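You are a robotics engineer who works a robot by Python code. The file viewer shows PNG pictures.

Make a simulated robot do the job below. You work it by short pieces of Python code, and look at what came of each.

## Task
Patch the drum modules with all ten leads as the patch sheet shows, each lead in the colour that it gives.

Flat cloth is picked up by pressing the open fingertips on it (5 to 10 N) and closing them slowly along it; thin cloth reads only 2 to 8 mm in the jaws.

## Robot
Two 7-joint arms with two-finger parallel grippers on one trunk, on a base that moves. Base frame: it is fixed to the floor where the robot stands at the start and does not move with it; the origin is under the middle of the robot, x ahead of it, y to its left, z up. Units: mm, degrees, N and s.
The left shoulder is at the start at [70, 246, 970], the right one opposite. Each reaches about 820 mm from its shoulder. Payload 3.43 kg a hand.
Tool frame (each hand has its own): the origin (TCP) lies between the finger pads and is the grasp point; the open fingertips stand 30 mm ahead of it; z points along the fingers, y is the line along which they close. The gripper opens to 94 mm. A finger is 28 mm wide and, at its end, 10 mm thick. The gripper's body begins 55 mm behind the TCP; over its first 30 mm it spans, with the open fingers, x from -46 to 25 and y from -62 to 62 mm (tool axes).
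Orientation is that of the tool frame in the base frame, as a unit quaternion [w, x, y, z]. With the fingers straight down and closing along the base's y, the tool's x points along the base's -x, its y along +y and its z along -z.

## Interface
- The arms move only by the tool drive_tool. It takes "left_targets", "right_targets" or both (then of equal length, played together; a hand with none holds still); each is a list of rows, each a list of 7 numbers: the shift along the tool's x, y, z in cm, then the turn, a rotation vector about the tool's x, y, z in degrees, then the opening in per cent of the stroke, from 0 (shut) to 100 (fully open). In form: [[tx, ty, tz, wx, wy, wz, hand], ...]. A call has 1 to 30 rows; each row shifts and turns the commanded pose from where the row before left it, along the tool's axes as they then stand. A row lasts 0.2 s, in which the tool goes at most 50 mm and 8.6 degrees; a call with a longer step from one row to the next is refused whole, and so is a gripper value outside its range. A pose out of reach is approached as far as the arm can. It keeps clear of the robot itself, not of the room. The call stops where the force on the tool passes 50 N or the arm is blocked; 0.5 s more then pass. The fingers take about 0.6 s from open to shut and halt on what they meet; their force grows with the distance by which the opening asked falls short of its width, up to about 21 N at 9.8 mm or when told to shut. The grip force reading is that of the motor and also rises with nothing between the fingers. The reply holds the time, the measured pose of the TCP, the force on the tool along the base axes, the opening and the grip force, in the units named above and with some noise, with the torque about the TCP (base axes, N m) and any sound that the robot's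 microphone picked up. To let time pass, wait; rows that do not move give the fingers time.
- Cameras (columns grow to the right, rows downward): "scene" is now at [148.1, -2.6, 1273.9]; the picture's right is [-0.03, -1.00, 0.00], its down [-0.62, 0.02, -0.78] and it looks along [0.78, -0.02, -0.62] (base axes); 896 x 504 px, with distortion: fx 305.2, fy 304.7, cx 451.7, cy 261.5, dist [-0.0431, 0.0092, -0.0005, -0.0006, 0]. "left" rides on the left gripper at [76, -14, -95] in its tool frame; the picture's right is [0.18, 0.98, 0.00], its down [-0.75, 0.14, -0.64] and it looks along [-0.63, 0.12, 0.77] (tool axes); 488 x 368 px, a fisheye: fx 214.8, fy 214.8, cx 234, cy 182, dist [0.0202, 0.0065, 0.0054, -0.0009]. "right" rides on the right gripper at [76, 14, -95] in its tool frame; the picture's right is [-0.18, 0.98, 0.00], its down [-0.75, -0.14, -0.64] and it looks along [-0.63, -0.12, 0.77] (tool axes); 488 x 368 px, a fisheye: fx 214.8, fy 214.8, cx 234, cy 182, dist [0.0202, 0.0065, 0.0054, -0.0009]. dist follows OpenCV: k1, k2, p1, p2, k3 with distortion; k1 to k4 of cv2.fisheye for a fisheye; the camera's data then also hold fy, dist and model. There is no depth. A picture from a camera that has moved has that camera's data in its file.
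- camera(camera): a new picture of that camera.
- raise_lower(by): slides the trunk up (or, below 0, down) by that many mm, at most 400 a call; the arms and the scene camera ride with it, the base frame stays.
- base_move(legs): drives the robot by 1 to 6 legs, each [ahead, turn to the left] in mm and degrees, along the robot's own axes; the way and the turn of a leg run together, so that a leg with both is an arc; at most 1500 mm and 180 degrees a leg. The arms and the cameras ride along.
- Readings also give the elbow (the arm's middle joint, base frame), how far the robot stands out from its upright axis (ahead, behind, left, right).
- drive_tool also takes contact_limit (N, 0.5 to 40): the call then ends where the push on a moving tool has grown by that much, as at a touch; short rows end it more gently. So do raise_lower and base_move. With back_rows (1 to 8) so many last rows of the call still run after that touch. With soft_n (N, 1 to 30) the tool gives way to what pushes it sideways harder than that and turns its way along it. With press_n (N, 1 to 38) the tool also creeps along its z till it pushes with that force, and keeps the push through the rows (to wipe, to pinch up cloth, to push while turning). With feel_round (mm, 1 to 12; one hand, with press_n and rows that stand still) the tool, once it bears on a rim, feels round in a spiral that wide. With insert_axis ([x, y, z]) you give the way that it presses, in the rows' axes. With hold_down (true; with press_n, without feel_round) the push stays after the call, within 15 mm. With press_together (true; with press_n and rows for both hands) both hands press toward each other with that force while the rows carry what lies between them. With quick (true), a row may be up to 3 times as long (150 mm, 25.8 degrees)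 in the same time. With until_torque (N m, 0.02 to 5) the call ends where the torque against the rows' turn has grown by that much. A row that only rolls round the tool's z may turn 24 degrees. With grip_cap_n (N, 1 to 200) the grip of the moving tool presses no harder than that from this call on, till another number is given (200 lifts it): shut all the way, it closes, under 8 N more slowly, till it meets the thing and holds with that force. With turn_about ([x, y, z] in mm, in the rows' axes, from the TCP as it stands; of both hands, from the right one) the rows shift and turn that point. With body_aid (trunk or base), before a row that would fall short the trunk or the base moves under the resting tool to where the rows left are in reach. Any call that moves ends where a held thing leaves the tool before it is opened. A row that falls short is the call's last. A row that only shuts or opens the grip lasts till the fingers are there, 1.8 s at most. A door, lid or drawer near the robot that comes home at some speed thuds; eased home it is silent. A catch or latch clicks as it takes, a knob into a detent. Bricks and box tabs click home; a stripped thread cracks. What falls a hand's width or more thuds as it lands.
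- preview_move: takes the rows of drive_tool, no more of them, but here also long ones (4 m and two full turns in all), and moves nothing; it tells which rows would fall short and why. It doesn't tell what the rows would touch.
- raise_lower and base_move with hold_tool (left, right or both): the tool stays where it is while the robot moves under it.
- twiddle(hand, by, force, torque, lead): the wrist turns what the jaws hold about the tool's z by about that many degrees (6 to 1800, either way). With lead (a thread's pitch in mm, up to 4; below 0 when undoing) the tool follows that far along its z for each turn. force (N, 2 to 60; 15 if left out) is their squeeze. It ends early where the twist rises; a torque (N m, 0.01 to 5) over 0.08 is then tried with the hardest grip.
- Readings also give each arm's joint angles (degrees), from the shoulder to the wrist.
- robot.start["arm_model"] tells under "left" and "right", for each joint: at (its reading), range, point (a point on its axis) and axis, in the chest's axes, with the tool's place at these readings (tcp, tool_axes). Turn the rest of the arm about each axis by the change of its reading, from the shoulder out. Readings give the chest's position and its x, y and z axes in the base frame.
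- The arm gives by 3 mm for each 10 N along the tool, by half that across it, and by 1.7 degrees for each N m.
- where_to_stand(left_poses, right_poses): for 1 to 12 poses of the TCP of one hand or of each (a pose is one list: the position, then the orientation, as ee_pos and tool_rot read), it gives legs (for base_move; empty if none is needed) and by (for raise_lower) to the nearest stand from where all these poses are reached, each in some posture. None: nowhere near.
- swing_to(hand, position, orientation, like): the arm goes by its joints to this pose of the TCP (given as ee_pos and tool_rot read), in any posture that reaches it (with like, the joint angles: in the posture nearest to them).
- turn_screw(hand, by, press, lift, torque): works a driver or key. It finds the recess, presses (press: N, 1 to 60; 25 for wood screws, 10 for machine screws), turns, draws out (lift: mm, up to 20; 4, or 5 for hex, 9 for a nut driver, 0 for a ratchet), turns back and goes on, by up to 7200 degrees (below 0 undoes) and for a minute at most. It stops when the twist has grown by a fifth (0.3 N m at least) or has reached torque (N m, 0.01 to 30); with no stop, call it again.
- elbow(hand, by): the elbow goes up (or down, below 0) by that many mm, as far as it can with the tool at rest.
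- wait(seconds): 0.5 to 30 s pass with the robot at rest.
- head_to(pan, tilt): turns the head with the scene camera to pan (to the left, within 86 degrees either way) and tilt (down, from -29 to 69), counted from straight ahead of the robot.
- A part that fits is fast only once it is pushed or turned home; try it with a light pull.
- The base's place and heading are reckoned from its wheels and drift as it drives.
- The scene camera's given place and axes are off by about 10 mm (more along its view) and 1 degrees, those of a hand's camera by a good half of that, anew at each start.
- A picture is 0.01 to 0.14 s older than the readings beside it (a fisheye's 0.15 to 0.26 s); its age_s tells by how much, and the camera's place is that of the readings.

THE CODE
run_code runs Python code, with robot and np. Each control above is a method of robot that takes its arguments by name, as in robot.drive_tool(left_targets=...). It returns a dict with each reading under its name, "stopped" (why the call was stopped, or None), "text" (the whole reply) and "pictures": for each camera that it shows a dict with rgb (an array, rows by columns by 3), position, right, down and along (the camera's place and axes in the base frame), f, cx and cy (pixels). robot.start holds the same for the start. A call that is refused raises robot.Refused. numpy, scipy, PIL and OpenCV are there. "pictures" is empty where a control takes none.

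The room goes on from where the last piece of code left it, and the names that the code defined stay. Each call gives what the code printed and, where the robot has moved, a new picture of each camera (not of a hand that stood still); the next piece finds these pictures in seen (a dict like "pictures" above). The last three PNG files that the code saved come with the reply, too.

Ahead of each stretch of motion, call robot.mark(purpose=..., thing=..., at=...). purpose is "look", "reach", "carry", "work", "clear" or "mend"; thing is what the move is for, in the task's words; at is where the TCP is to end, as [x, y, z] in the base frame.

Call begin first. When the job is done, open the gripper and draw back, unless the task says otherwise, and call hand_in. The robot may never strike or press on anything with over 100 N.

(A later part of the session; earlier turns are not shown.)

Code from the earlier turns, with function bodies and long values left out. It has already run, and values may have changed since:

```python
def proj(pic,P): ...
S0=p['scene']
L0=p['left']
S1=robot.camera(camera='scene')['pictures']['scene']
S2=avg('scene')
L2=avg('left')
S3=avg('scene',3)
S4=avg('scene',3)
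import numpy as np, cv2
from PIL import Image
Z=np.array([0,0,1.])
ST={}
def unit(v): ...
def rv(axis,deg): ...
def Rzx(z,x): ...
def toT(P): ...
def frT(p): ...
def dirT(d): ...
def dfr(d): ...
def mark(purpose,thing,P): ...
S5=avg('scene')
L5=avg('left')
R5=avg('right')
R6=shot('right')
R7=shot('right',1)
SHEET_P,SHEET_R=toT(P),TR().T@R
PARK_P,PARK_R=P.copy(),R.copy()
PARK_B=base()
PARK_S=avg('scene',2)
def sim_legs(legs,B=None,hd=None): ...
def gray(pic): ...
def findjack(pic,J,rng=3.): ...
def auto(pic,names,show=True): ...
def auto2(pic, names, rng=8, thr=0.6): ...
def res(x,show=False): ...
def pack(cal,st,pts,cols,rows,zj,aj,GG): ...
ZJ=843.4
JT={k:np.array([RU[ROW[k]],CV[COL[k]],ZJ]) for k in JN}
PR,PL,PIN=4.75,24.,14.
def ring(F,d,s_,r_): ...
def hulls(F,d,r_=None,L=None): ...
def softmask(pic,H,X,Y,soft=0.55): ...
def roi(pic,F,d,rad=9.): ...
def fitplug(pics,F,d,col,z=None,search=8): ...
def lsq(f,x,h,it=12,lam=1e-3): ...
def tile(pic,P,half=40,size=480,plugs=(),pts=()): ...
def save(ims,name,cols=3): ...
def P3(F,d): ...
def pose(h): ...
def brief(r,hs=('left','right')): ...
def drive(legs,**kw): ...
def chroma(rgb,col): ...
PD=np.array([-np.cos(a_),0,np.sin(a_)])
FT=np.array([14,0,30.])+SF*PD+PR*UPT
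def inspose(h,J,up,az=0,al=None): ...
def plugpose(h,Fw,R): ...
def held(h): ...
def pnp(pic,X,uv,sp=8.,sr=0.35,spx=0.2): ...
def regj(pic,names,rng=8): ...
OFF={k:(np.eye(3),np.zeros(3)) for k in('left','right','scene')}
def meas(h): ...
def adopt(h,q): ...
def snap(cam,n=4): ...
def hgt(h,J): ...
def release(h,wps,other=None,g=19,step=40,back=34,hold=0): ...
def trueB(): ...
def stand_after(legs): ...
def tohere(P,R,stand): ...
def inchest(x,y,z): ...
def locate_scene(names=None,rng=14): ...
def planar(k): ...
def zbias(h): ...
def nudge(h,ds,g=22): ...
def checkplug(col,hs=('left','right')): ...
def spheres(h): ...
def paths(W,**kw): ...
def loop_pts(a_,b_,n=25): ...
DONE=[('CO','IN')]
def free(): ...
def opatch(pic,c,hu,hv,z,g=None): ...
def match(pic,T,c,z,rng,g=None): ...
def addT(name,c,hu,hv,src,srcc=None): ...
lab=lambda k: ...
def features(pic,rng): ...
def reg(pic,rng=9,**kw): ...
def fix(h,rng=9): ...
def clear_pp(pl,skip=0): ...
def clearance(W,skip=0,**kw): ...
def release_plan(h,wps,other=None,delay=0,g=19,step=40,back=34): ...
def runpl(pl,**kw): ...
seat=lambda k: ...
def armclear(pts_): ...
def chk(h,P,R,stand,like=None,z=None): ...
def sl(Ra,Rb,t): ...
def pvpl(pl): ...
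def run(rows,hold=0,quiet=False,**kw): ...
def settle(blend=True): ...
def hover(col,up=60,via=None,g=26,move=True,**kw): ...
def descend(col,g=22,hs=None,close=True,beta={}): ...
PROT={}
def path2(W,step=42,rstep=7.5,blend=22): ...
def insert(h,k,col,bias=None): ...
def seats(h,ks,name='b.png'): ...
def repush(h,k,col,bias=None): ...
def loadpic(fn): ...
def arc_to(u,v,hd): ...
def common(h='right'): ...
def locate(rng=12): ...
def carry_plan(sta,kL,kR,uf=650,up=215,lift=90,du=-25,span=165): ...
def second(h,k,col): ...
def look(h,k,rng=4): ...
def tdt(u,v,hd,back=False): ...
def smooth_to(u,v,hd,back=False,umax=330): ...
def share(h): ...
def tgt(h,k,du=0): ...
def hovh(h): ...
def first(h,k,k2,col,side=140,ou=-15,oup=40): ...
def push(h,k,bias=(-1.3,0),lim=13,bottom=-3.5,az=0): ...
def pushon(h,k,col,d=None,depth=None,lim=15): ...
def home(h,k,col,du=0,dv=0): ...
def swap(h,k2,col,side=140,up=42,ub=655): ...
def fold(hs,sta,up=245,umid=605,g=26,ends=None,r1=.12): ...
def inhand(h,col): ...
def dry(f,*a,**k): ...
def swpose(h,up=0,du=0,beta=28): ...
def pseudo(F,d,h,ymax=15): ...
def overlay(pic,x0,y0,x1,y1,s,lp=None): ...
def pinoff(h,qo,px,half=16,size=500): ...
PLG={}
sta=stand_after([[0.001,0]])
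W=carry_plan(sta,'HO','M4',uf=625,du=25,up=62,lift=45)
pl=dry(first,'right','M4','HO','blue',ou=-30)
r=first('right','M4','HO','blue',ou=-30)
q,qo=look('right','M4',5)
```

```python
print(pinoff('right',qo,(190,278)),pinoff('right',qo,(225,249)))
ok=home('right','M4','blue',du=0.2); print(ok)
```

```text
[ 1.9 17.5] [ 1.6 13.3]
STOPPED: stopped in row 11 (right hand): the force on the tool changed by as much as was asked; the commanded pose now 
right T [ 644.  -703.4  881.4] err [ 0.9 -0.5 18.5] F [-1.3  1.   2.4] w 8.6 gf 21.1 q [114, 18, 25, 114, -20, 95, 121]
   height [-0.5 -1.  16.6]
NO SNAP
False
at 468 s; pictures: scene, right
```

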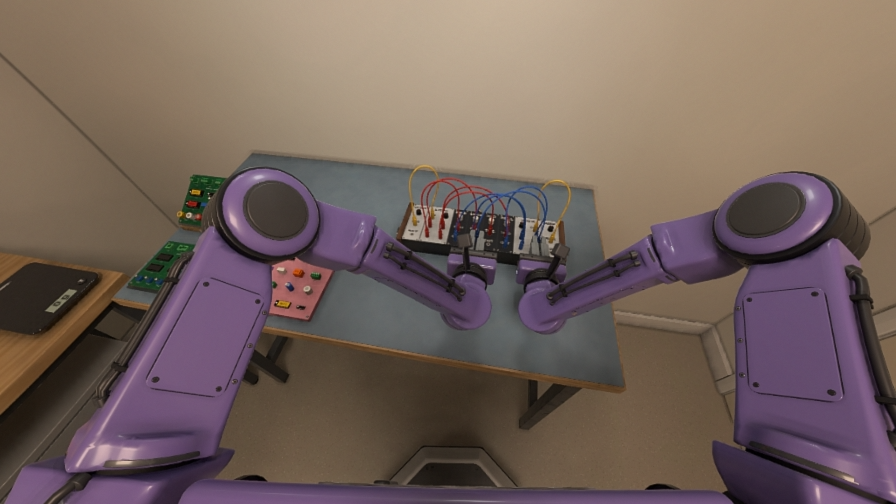

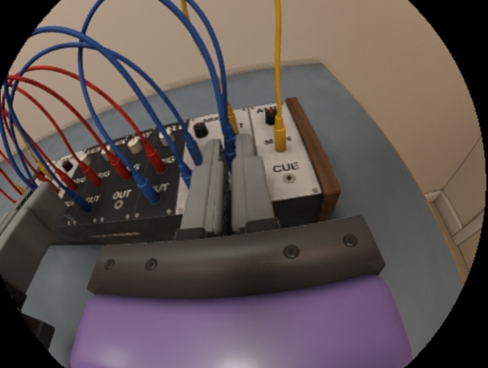

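```python
q=fix('right',4); qo=fix('left',4); print(hgt('right',JT['M4']).round(1),dirT(ST['right_force']).round(1), ST['right_torque'] if 'right_torque' in ST else '')
F_,d_=held('right'); tip=F_+d_*11; ticks=[tip+dfr([x,0,0]) for x in(-4,-2,0,2,4)]
save([tile(qo,tip,16,500,[],ticks+[frT(JT['M4'])]),tile(qo,tip,16,500),tile(q,F_,40,500,[held('right')])],'a.png')
```

```text
reg right [ 0.82 -0.68  0.2   0.01  0.04  0.07] n 5 rms 0.12 lCUE lSO lHO HO CUE | out []
too few ['lHALF']
NO FIX left
[ 0.4 -1.6 16.8] [-1.3  1.   2.4] 
Traceback (most recent call last):
  File "code155", line 3, in <module>
    save([tile(qo,tip,16,500,[],ticks+[frT(JT['M4'])]),tile(qo,tip,16,500),tile(q,F_,40,500,[held('right')])],'a.png')
          ~~~~^^^^^^^^^^^^^^^^^^^^^^^^^^^^^^^^^^^^^^^^
  File "code33", line 60, in tile
    c=proj(pic,P)[0]; s_=size/(2*half); M=np.array([[s_,0,size/2-c[0]*s_],[0,s_,size/2-c[1]*s_]])
      ~~~~^^^^^^^
  File "code2", line 32, in proj
    return projc(pic,(P-pic['position'])@axes(pic).T)
                        ~~~^^^^^^^^^^^^
TypeError: 'NoneType' object is not subscriptable
at 468 s; pictures: none, as the robot has not moved
```

```python
qo=snap('left',8)
save([tile(qo,tip,16,500,[],ticks+[frT(JT['M4'])]),tile(qo,tip,16,500),tile(q,F_,40,500,[held('right')])],'a.png'); print(ST['text'] if 'text' in ST else list(ST))
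```

```text
['stopped', 'clock', 'left_ee_pos', 'left_tool_rot', 'left_force', 'left_wrist_torque', 'left_width', 'left_finger_force', 'left_joint angles', 'left_elbow', 'right_ee_pos', 'right_tool_rot', 'right_force', 'right_wrist_torque', 'right_width', 'right_finger_force', 'right_joint angles', 'right_elbow', 'trunk travel left (down, up)', 'robot x, y, heading', 'stands out', 'chest position', 'chest axes', 'head pan, tilt', "right joints allow a turn about the tool's z of", 'left_mean force', 'right_mean force', 'stopped in row 15 (right hand)', 'cut short', "left joints allow a turn about the tool's z of", 'stopped in row 6 (left hand)', 'stopped in row 7 (right hand)', 'stopped in row 10 (left hand)', 'heard', 'stopped in row 17 (left hand)', 'stopped in row 10 (right hand)', 'stopped in row 16 (right hand)', 'stopped in row 18 (left hand)', 'stopped in row 11 (right hand)', 'stopped in row 13 (right hand)', 'stopped in row 18 (right hand)']
at 468 s; pictures: a.png
```

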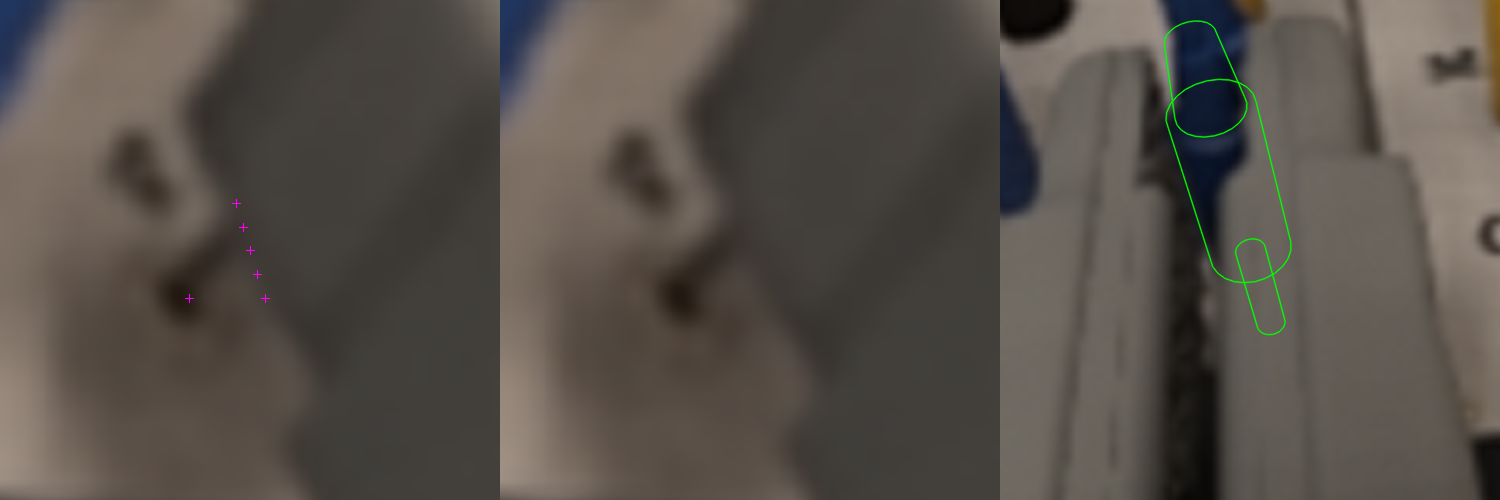

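```python
ok=repush('right','M4','blue',bias=(-1.4,-0.3)); print(ok)
```

```text
STOPPED: stopped in row 17 (right hand): the force on the tool changed by as much as was asked; the commanded pose now 
right T [ 642.5 -703.1  867.5] err [-0.6 -0.2  4.4] F [-1.7 -0.5  3.6] w 8.6 gf 21.1 q [111, 16, 25, 112, -22, 97, 121]
  | heard: snap
   height [-1.7 -0.5  3.1]
True
at 472 s; pictures: scene, right
```

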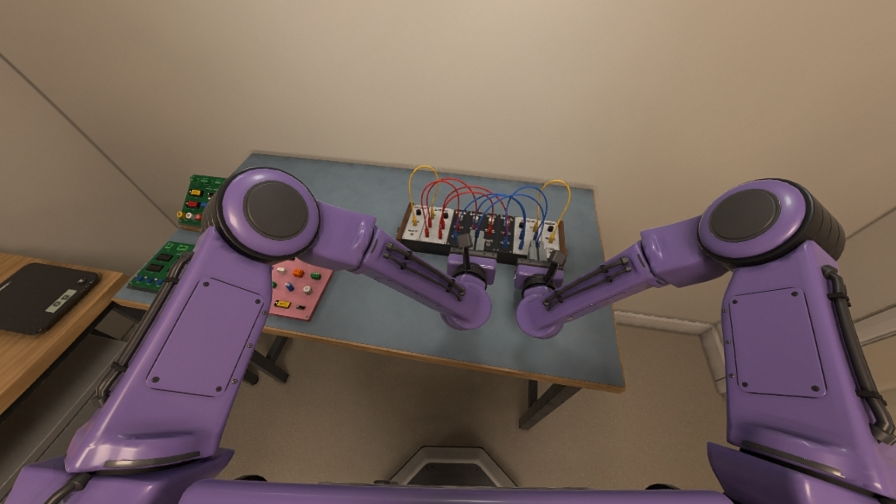

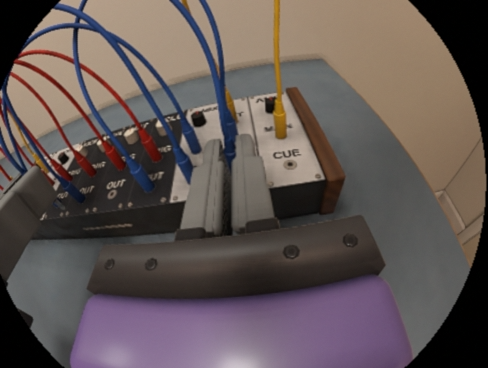

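```python
pl=dry(swap,'right','HO','blue',ub=632,side=150)
for h in pl: print(h,[tuple(toT(P+R@FT).round(0).astype(int).tolist()) for P,R,g in pl[h]])
c=clear_pp(pl,2); assert c['left']>3 and c['right']>3
r=swap('right','HO','blue',ub=632,side=150); q,qo=look('left','HO',5)
```

```text
rows 6 hand-hand 21 (row 3) span max 156; left loops 20 (row 3) wall 327; right loops 46 (row 3) wall 327; 
every row is in reach
left [(643, -560, 883), (643, -560, 883), (649, -568, 881), (658, -579, 878), (668, -589, 872), (670, -589, 867)]
right [(670, -703, 847), (670, -703, 847), (654, -703, 849), (634, -709, 863), (632, -730, 879), (632, -739, 885)]
rows 6 hand-hand 21 (row 3) span max 156; left loops 20 (row 3) wall 327; right loops 27 (row 2) wall 327; 
rows 6 hand-hand 21 (row 3) span max 156; left loops 20 (row 3) wall 327; right loops 46 (row 3) wall 327; 
every row is in reach
left T [ 642.8 -589.   888.4] err [-0.1  2.5 -0. ] F [ 0.3 -0.7  0.1] w 8.8 gf 21.4 q [104, -8, 43, 89, -6, 82, 112]
right T [ 604.5 -739.3  906.9] err [ 0.8  0.3 -3.3] F [-0.1 -0.4  0.6] w 17.9 gf 0.0 q [121, 23, 20, 126, -24, 99, 120]
too few ['lCUE']
NO FIX left
too few ['lHO']
NO FIX right
   over HO [-2.   1.2 23.5] F [-0.4 -0.6  1. ]
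Traceback (most recent call last):
  File "code158", line 4, in <module>
    r=swap('right','HO','blue',ub=632,side=150); q,qo=look('left','HO',5)
                                                      ~~~~^^^^^^^^^^^^^^^
  File "code81", line 8, in look
    save(ims,'a.png'); return q,qo
    ~~~~^^^^^^^^^^^^^
  File "code33", line 70, in save
    Image.fromarray(np.vstack([np.hstack(ims[i:i+cols]) for i in range(0,len(ims),cols)])).save(name)
                    ~~~~~~~~~^^^^^^^^^^^^^^^^^^^^^^^^^^^^^^^^^^^^^^^^^^^^^^^^^^^^^^^^^^^^
ValueError: need at least one array to concatenate
at 474 s; pictures: scene, right, left
```

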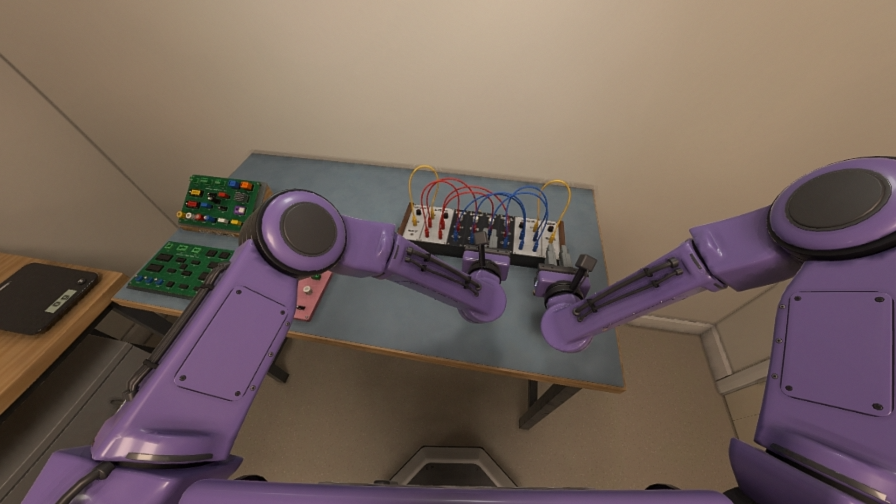

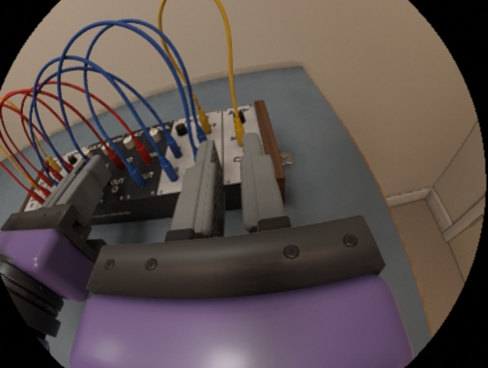

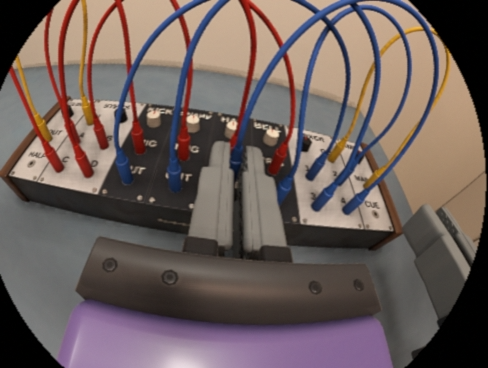

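```python
qL=snap('left',10); qR=snap('right',10)
save([tile(qL,frT(JT[k])+8*Z,22,400,[seat(k)]) for k in('C','D','KO','SO','M3','M4')]+[tile(qL,frT(JT[k]),12,400,[],[frT(JT[k])]) for k in('HALF','CUE')]+[tile(qR,frT(JT['HO']),16,400,[held('left')],[frT(JT['HO'])])],'a.png')
```

```text
at 474 s; pictures: a.png
```

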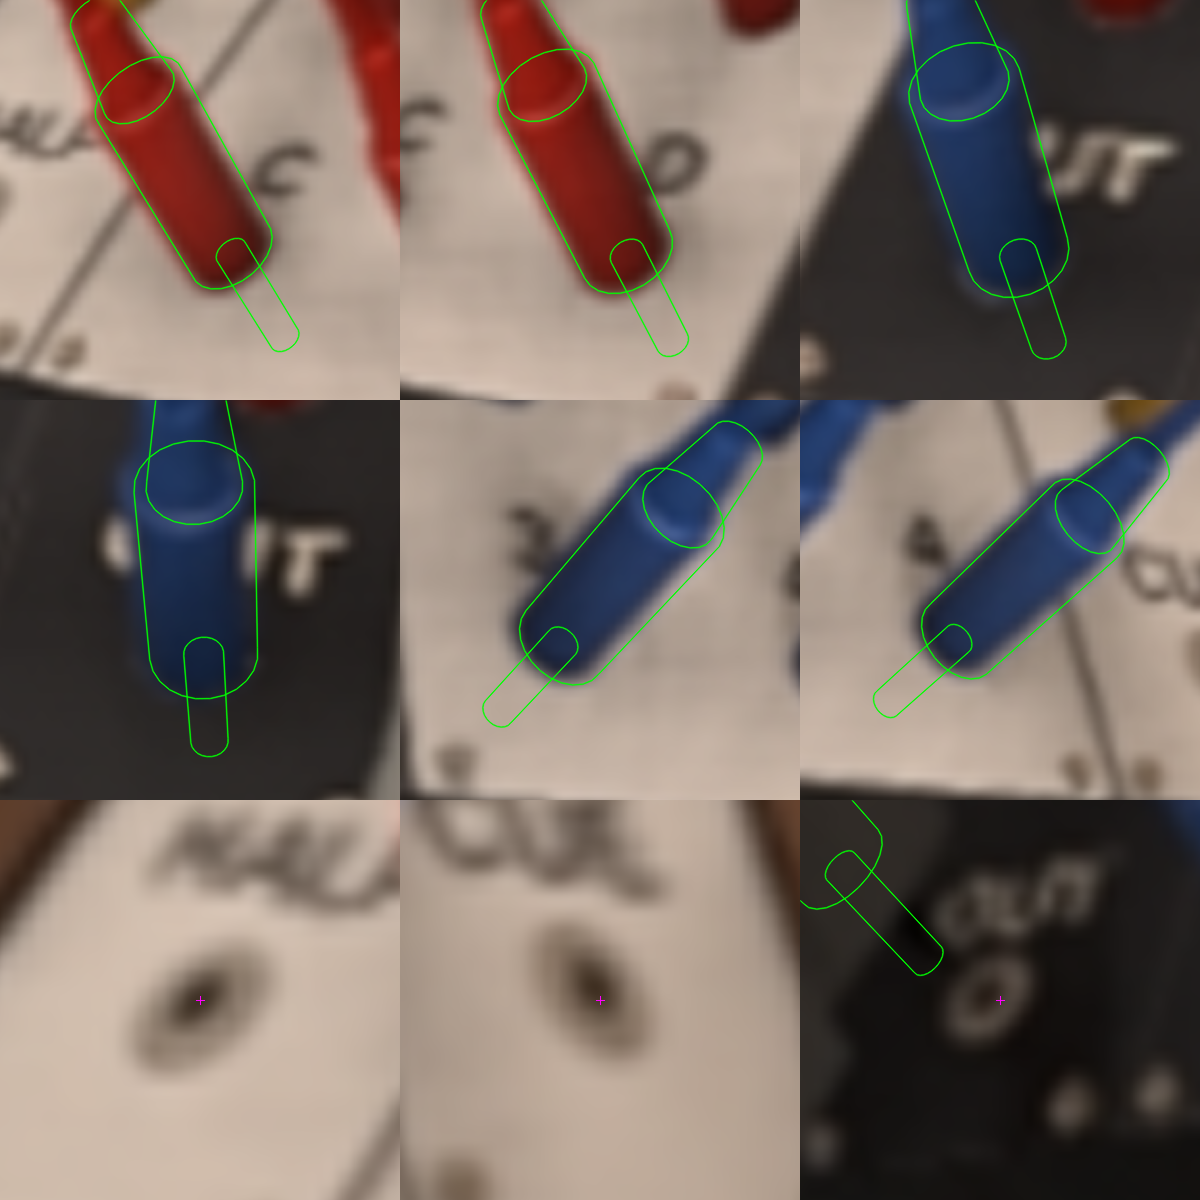

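```python
def plugfix(h,pic,ks):
    data=[]
    for k,col in ks:
        F,d=seat(k); uv=proj(pic,np.r_[ring(F,d,3,7.5),ring(F,d,-24,7.5)]).astype(np.float32); m=np.zeros(pic['rgb'].shape[:2],np.uint8)
        cv2.fillConvexPoly(m,cv2.convexHull(uv).round().astype(np.int32),1); Y,X=np.nonzero(m); data.append((k,X,Y,chroma(pic['rgb'],col)[Y,X]))
    c=pic['P']
    def f(x):
        Rz=rv(Z,x[3]+1e-9); out=[]
        for i,(k,X,Y,ch) in enumerate(data):
            F,d=seat(k); F2=c+Rz.T@(F-c-dfr(x[:3])); out.append(softmask(pic,hulls(F2,d,r_=x[4]),X,Y)-ch)
        return np.concatenate(out+[[x[3]*3]])
    x=lsq(f,np.array([0,0,0,0,PR]),[.1,.1,.1,.03,.1]); print('plugfix',x.round(2),np.sqrt((f(x)**2).mean()).round(3)); return x
x=plugfix('left',qL,[('C','r'),('D','r'),('KO','b'),('SO','b'),('M3','b'),('M4','b')])
x2=plugfix('left',qL,[('KO','b'),('SO','b'),('M3','b'),('M4','b')])
print(hgt('left',JT['HO']).round(1))
```

```text
plugfix [-0.23 -0.54 -0.22 -0.16  4.07] 0.125
plugfix [-0.14 -0.58 -0.56 -0.18  4.03] 0.138
[-2.   1.2 23.5]
at 474 s; pictures: none, as the robot has not moved
```

```python
P,R=pose('left'); adopt('left',{'P':P+dfr([-0.2,-0.55,-0.3]),'R':R})
ok=home('left','HO','blue'); print(ok)
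```

```text
left T [ 642.8 -589.   863.4] err [-0.   1.3  4.6] F [-1.4  2.9 11. ] w 8.9 gf 20.5 q [100, -10, 41, 85, -8, 83, 113]
  | heard: snap
   height [-1.7  1.8  3.3]
True
at 478 s; pictures: scene, left
```

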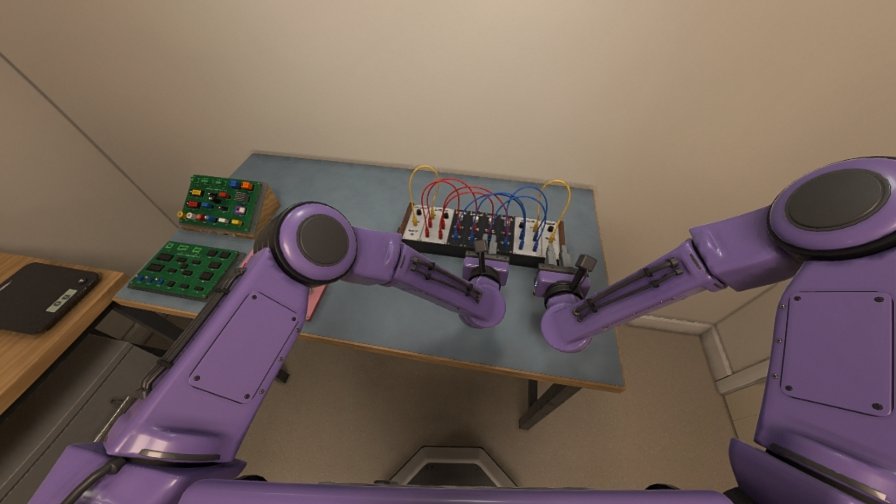

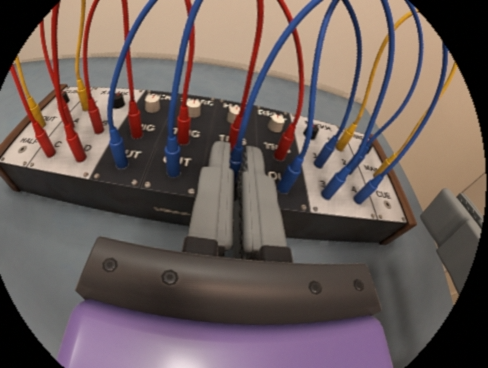

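```python
DONE.append(('HO','M4'))
qL=snap('left',10); x=plugfix('left',qL,[('C','r'),('D','r'),('KO','b'),('SO','b'),('M3','b'),('M4','b')])
qL=dict(qL); qL['position']=qL['position']+dfr(x[:3])
ks=['CO','IN','A','B','C','D','KT','KO','ST','SO','HT','HO','BT','BO','M1','M2','M3','M4','MO','MAIN']
ims=[]
for k in ks:
    im=tile(qL,frT(JT[k])+12*Z,24,300,[seat(k)]); cv2.putText(im,k,(5,20),0,.7,(255,255,0),2); ims.append(im)
save(ims,'a.png',5)
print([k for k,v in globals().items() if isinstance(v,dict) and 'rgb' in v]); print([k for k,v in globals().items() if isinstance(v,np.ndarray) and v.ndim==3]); import os; print(os.listdir('.'))
print(toT(SHEET_P),dirT(SHEET_R.T) if SHEET_R.shape==(3,3) else SHEET_R, toT(PARK_P), PARK_B)
```

```text
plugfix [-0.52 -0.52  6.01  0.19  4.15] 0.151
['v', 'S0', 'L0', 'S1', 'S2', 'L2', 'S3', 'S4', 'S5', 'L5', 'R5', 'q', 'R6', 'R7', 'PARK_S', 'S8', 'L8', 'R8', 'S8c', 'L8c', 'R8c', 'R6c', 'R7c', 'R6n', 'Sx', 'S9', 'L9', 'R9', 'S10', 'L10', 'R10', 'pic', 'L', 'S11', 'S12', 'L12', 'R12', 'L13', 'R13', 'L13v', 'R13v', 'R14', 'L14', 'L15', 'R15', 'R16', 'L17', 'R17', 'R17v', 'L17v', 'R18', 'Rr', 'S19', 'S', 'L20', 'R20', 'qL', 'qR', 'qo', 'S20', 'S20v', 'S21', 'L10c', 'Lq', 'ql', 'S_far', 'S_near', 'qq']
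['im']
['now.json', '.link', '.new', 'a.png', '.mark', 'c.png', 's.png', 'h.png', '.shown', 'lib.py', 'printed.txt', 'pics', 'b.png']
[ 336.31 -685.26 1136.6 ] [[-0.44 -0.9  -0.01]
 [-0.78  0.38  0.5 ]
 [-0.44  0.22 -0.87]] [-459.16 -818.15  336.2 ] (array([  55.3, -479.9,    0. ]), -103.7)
at 478 s; pictures: a.png
```

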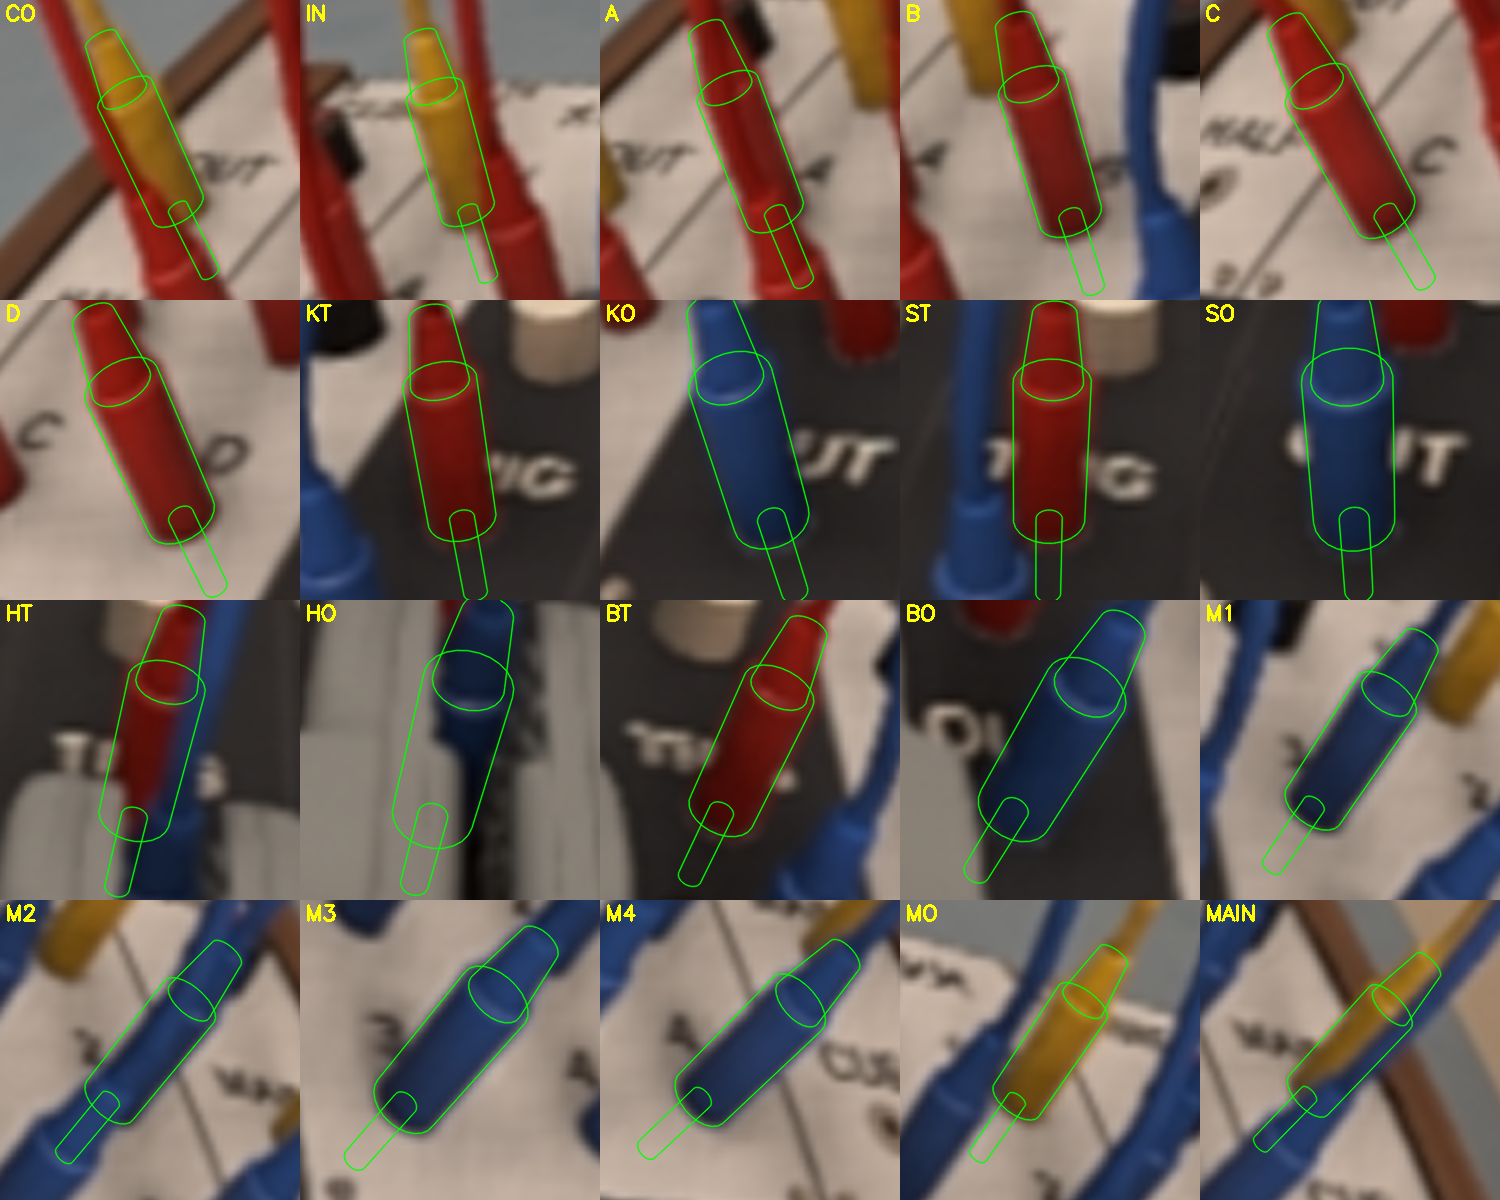

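```python
print(SHEET_P,SHEET_R.round(2),PARK_P,PARK_R.round(2))
save([cv2.resize(x['rgb'],None,fx=1,fy=1) for x in(S0,S1,S2,S3,S4,S5)],'a.png',2)
Image.fromarray(PARK_S['rgb']).resize((1792,1008),Image.LANCZOS).save('b.png')
print(sorted(os.listdir('pics'))[:60])
```

```text
[ 599.12 -473.01 1136.6 ] [[-0.01 -0.87 -0.5 ]
 [-1.    0.    0.01]
 [-0.01  0.5  -0.87]] [ -61.1 -936.2  336.2] [[-0.97  0.19  0.12]
 [ 0.23  0.84  0.49]
 [-0.01  0.5  -0.86]]
['000_left.json', '000_left.png', '000_right.json', '000_right.png', '000_scene.json', '000_scene.png', '001_left.json', '001_left.png', '001_right.json', '001_right.png', '001_scene.json', '001_scene.png', '003_scene.json', '003_scene.png', '005_left.json', '005_left.png', '005_right.json', '005_right.png', '005_scene.json', '005_scene.png', '006_scene.json', '006_scene.png', '007_scene.json', '007_scene.png', '008_scene.json', '008_scene.png', '009_scene.json', '009_scene.png', '010_scene.json', '010_scene.png', '011_scene.json', '011_scene.png', '012_left.json', '012_left.png', '013_left.json', '013_left.png', '014_left.json', '014_left.png', '015_left.json', '015_left.png', '016_left.json', '016_left.png', '017_left.json', '017_left.png', '018_right.json', '018_right.png', '019_right.json', '019_right.png', '020_right.json', '020_right.png', '021_right.json', '021_right.png', '022_right.json', '022_right.png', '023_right.json', '023_right.png', '025_scene.json', '025_scene.png', '026_scene.json', '026_scene.png']
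at 478 s; pictures: a.png, b.png
```

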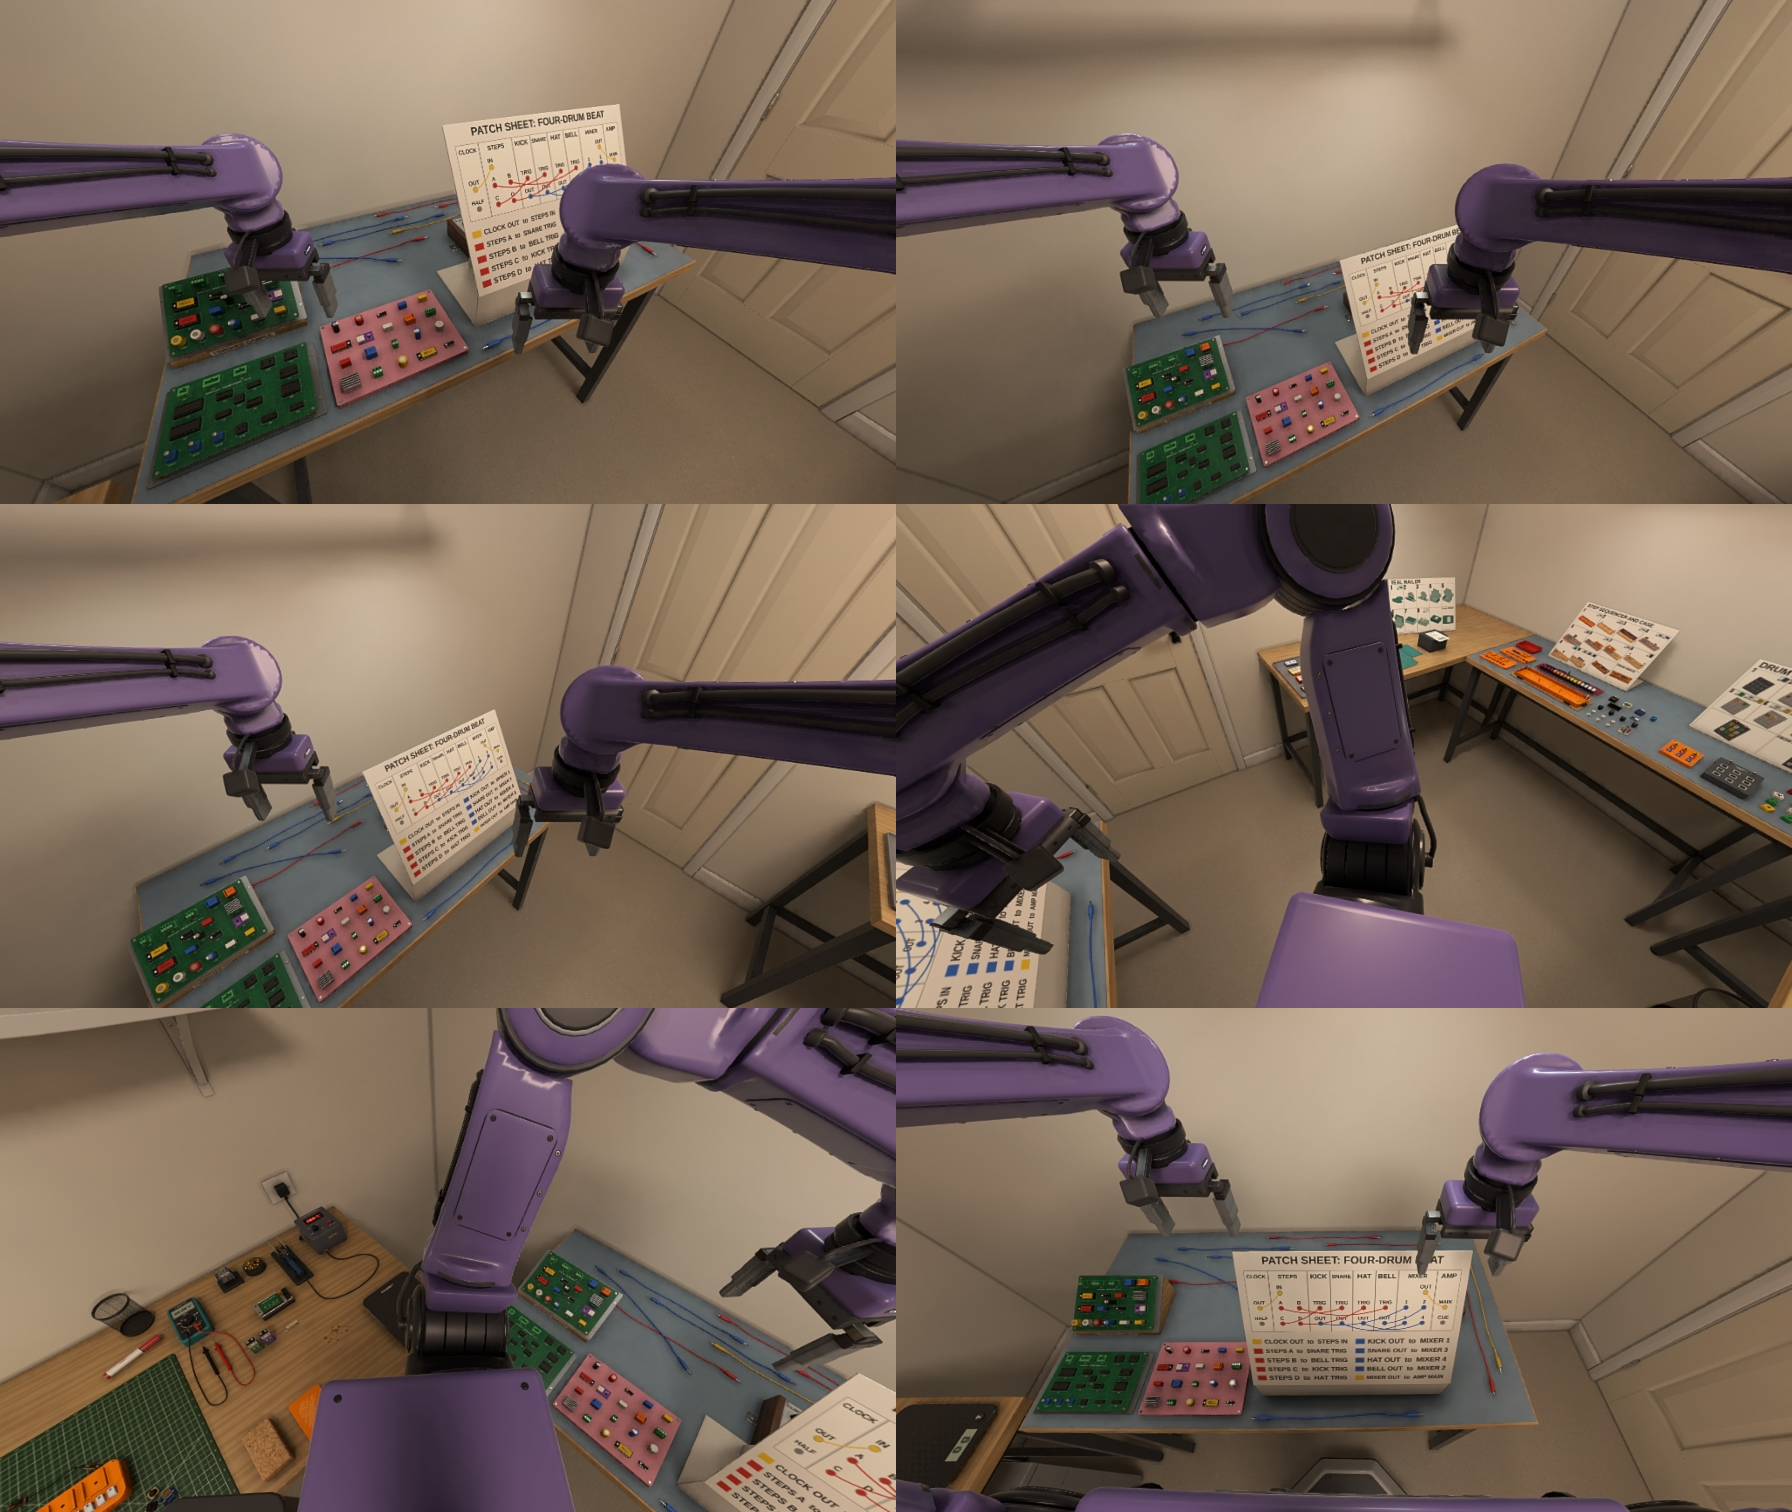

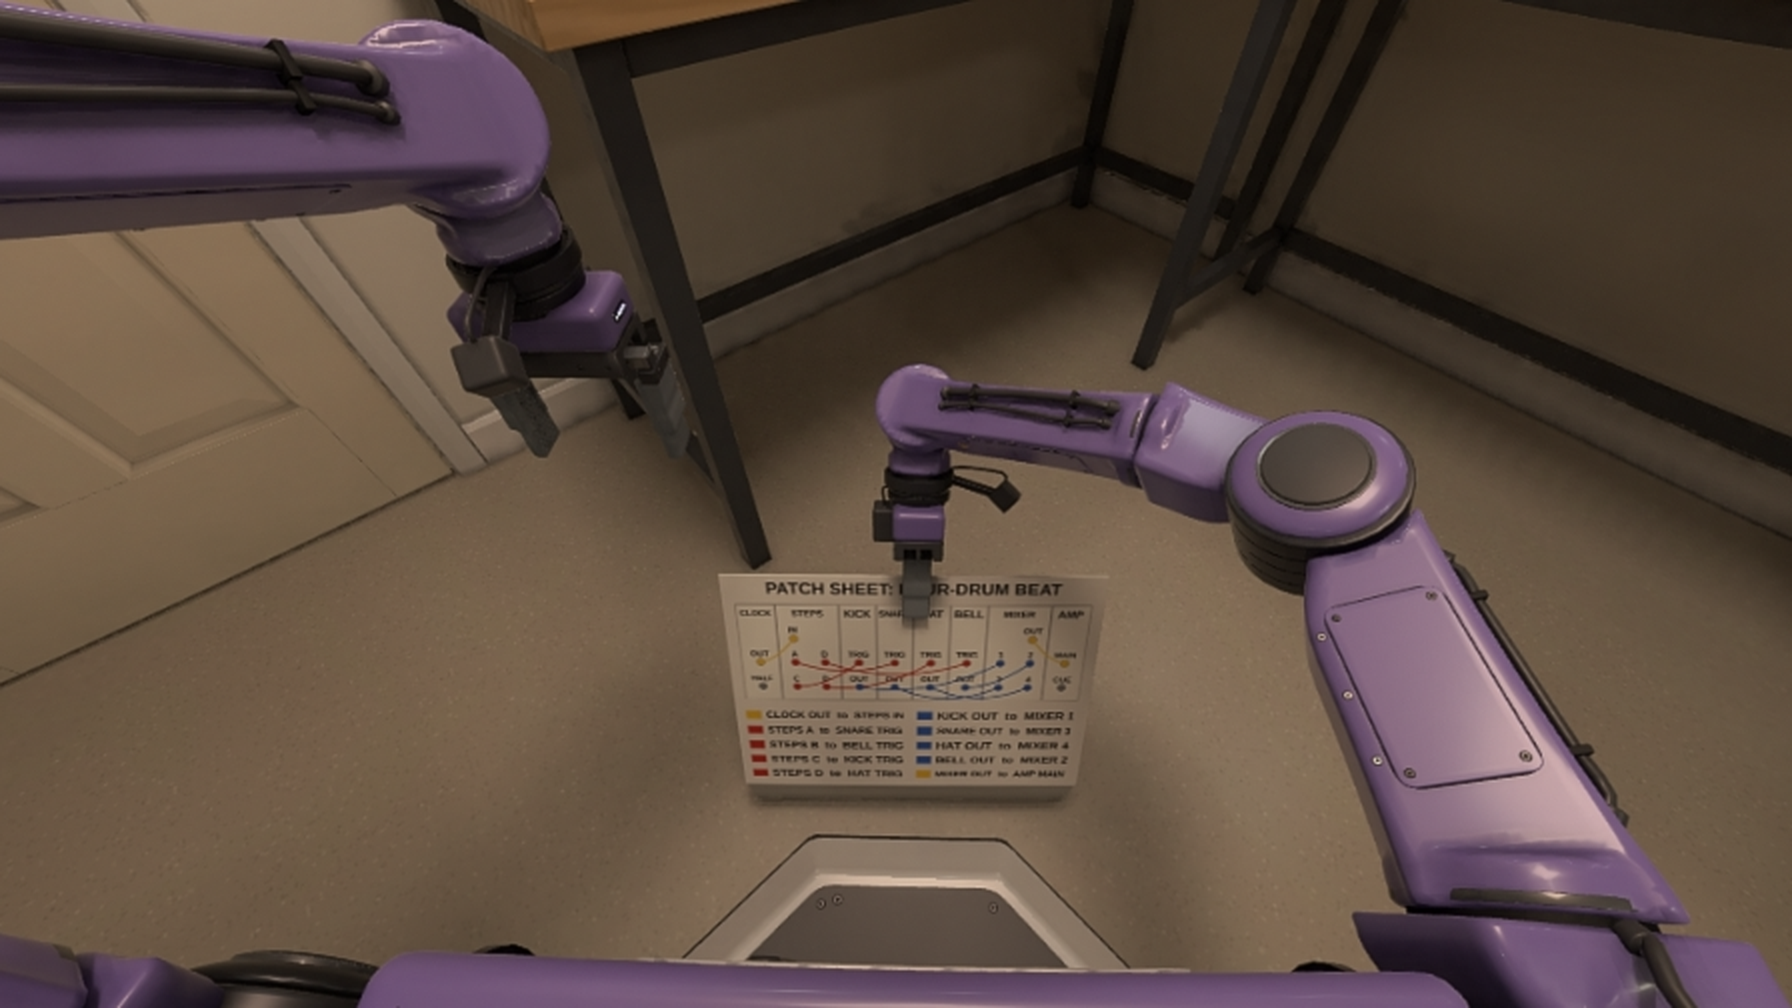

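```python
save([cv2.resize(x['rgb'],None,fx=1.5,fy=1.5,interpolation=cv2.INTER_CUBIC) for x in(L0,L2,L5,R5,R6,R7)],'a.png',3)
def relpose(rel,zax,xax,sta):
    M=rv(Z,sta[1]+1e-9); return np.array([sta[0][0],sta[0][1],0])+M@np.array(rel,float), M@Rzx(unit(np.array(zax,float)),np.array(xax,float))
sta=stand_after([[0.001,0]])
for nm,xa in(('A',(0,-1,0)),('B',(0,1,0))):
    for rel,cz in(((540,-30,336),820),((540,-30,336),750),((450,-30,1170),1220),((450,-30,1137),1150),((450,-60,950),1122)):
        print(nm,rel,cz,end=''); chk('right',*relpose(rel,(-.5,0,-.866),xa,sta),sta,like=np.array([120,10,45,90,100,90,-40.]) if nm=='B' else np.array([120,10,45,90,100,90,140.]),z=cz)
print(ST['trunk travel left (down, up)'],ST['chest position'],ST['stands out'])
```

```text
A (540, -30, 336) 820   right [ 46. -21.  11.   4. 122. 127.  61.] err 254.2 elbow [ 306. -703.  612.] wrist [ 515. -551.  398.] forearm clear 381
A (540, -30, 336) 750   right [ 63. -19.  21.   8. 122. 120.  68.] err 108.4 elbow [ 362. -698.  605.] wrist [ 615. -541.  449.] forearm clear 335
A (450, -30, 1170) 1220   right [125.  10.  58.  74. 111. 123.  97.] err 0.0 elbow [ 398. -825. 1375.] wrist [ 589. -552. 1335.] forearm clear 298
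A (450, -30, 1137) 1150   right [128.   9.  58.  71. 109. 130.  93.] err 0.0 elbow [ 389. -821. 1318.] wrist [ 589. -552. 1302.] forearm clear 267
A (450, -60, 950) 1122   right [116.  14.  53.  82. 112. 105. 104.] err 0.0 elbow [ 421. -845. 1231.] wrist [ 594. -581. 1115.] forearm clear 90
B (540, -30, 336) 820   right [  61.  -18.   24.   17.  125.  110. -107.] err 160.8 elbow [ 359. -704.  664.] wrist [ 570. -544.  459.] forearm clear 307
B (540, -30, 336) 750   right [  64.  -20.   16.    4.  128.  115. -109.] err 62.9 elbow [ 363. -696.  608.] wrist [ 629. -540.  476.] forearm clear 323
B (450, -30, 1170) 1220   right [125.  10.  58.  74. 111. 123. -83.] err 0.0 elbow [ 398. -825. 1375.] wrist [ 589. -552. 1335.] forearm clear 298
B (450, -30, 1137) 1150   right [128.   9.  58.  71. 109. 130. -87.] err 0.0 elbow [ 389. -821. 1318.] wrist [ 589. -552. 1302.] forearm clear 267
B (450, -60, 950) 1122   right [116.  14.  53.  82. 112. 105. -76.] err 0.0 elbow [ 421. -845. 1231.] wrist [ 594. -581. 1115.] forearm clear 90
[-702.0, 138.0] [297.2, -524.4, 1121.8] [629.0, 272.0, 310.0, 417.0]
at 478 s; pictures: none, as the robot has not moved
```

```python
OFF['scene']=planar('left')
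sta=stand_after([[0.001,0]])
ends={'left':relpose((420,330,960),(np.cos(np.radians(72)),0,-np.sin(np.radians(72))),(np.sin(np.radians(72)),0,np.cos(np.radians(72))),sta),
      'right':relpose((470,-80,960),(-.5,0,-.866),(0,-1,0),sta)}
pl,c,ok=fold(['left'],sta,ends=ends,umid={'left':570,'right':560},r1=.08,g=30)
for h in pl: print(h,[tuple(toT(P+R@FT).round(0).astype(int).tolist()) for P,R,g in pl[h]])
for h in pl: print(h,'lowest',min((spheres(h)[:,:3]@R.T+P)[:,2].__sub__(spheres(h)[:,3]).min() for P,R,g in pl[h][3:]).round(0))
chk('right',*relpose((480,-80,336),(-.5,0,-.866),(0,-1,0),sta),sta,like=np.array([90,0,45,60,100,110,100.]),z=722)
legs=smooth_to(-46,-444,-129,back=True); print(legs)
B,hd=trueB(); tr=sim_legs(legs,B,hd)[2]; print(type(tr),np.shape(tr))
save([cv2.resize(x['rgb'],None,fx=1.3,fy=1.3,interpolation=cv2.INTER_CUBIC) for x in(L0,L2,L5,R5,R6,R7)],'a.png',3)
```

```text
left to [ 411. -214.  960.]
right to [ 523. -612.  960.]
rows 24 hand-hand 45 (row 0) span max 427; left loops 102 (row 4) wall 327; right loops 36 (row 7) wall 328; 
left hand would fall short: row 12, 13, 14, 15, 16, 17, 18, 19, 20, 21, 22, 23, 24 (row 12: joint 4 at its end (1 is at the shoulder); short by 18.0 mm and 3.0 degrees; another posture of the arm reaches the last pose; with body_aid the robot looks for a place from which the rows are in reach)
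left [(670, -589, 843), (670, -589, 843), (646, -588, 847), (606, -578, 851), (567, -566, 854), (528, -554, 858), (488, -542, 861), (457, -526, 865), (455, -504, 869), (453, -483, 873), (452, -462, 877), (450, -441, 882), (448, -419, 886), (446, -398, 890), (444, -377, 895), (442, -356, 900), (440, -335, 905), (438, -314, 910), (433, -295, 913), (427, -277, 916), (421, -259, 918), (415, -240, 921), (409, -222, 924), (407, -215, 925)]
right [(632, -739, 884), (632, -739, 884), (632, -739, 888), (633, -736, 890), (633, -732, 891), (633, -729, 892), (633, -725, 894), (631, -720, 895), (622, -714, 896), (613, -708, 897), (604, -701, 899), (595, -694, 900), (585, -686, 902), (576, -679, 905), (566, -671, 907), (557, -662, 910), (548, -654, 913), (538, -645, 917), (531, -637, 919), (525, -628, 922), (519, -620, 925), (513, -611, 928), (507, -603, 931), (505, -599, 933)]
left lowest 840.0
right lowest 880.0
   right [ 86.   7.  52.  57. 103.  94.  99.] err 0.0 elbow [ 440. -808.  682.] wrist [ 627. -596.  501.] forearm clear 245
[[-48.0, -68.8], [-110.7, 0.0], [-48.2, -69.0]]
<class 'numpy.ndarray'> (150, 3)
at 478 s; pictures: scene, a.png
```

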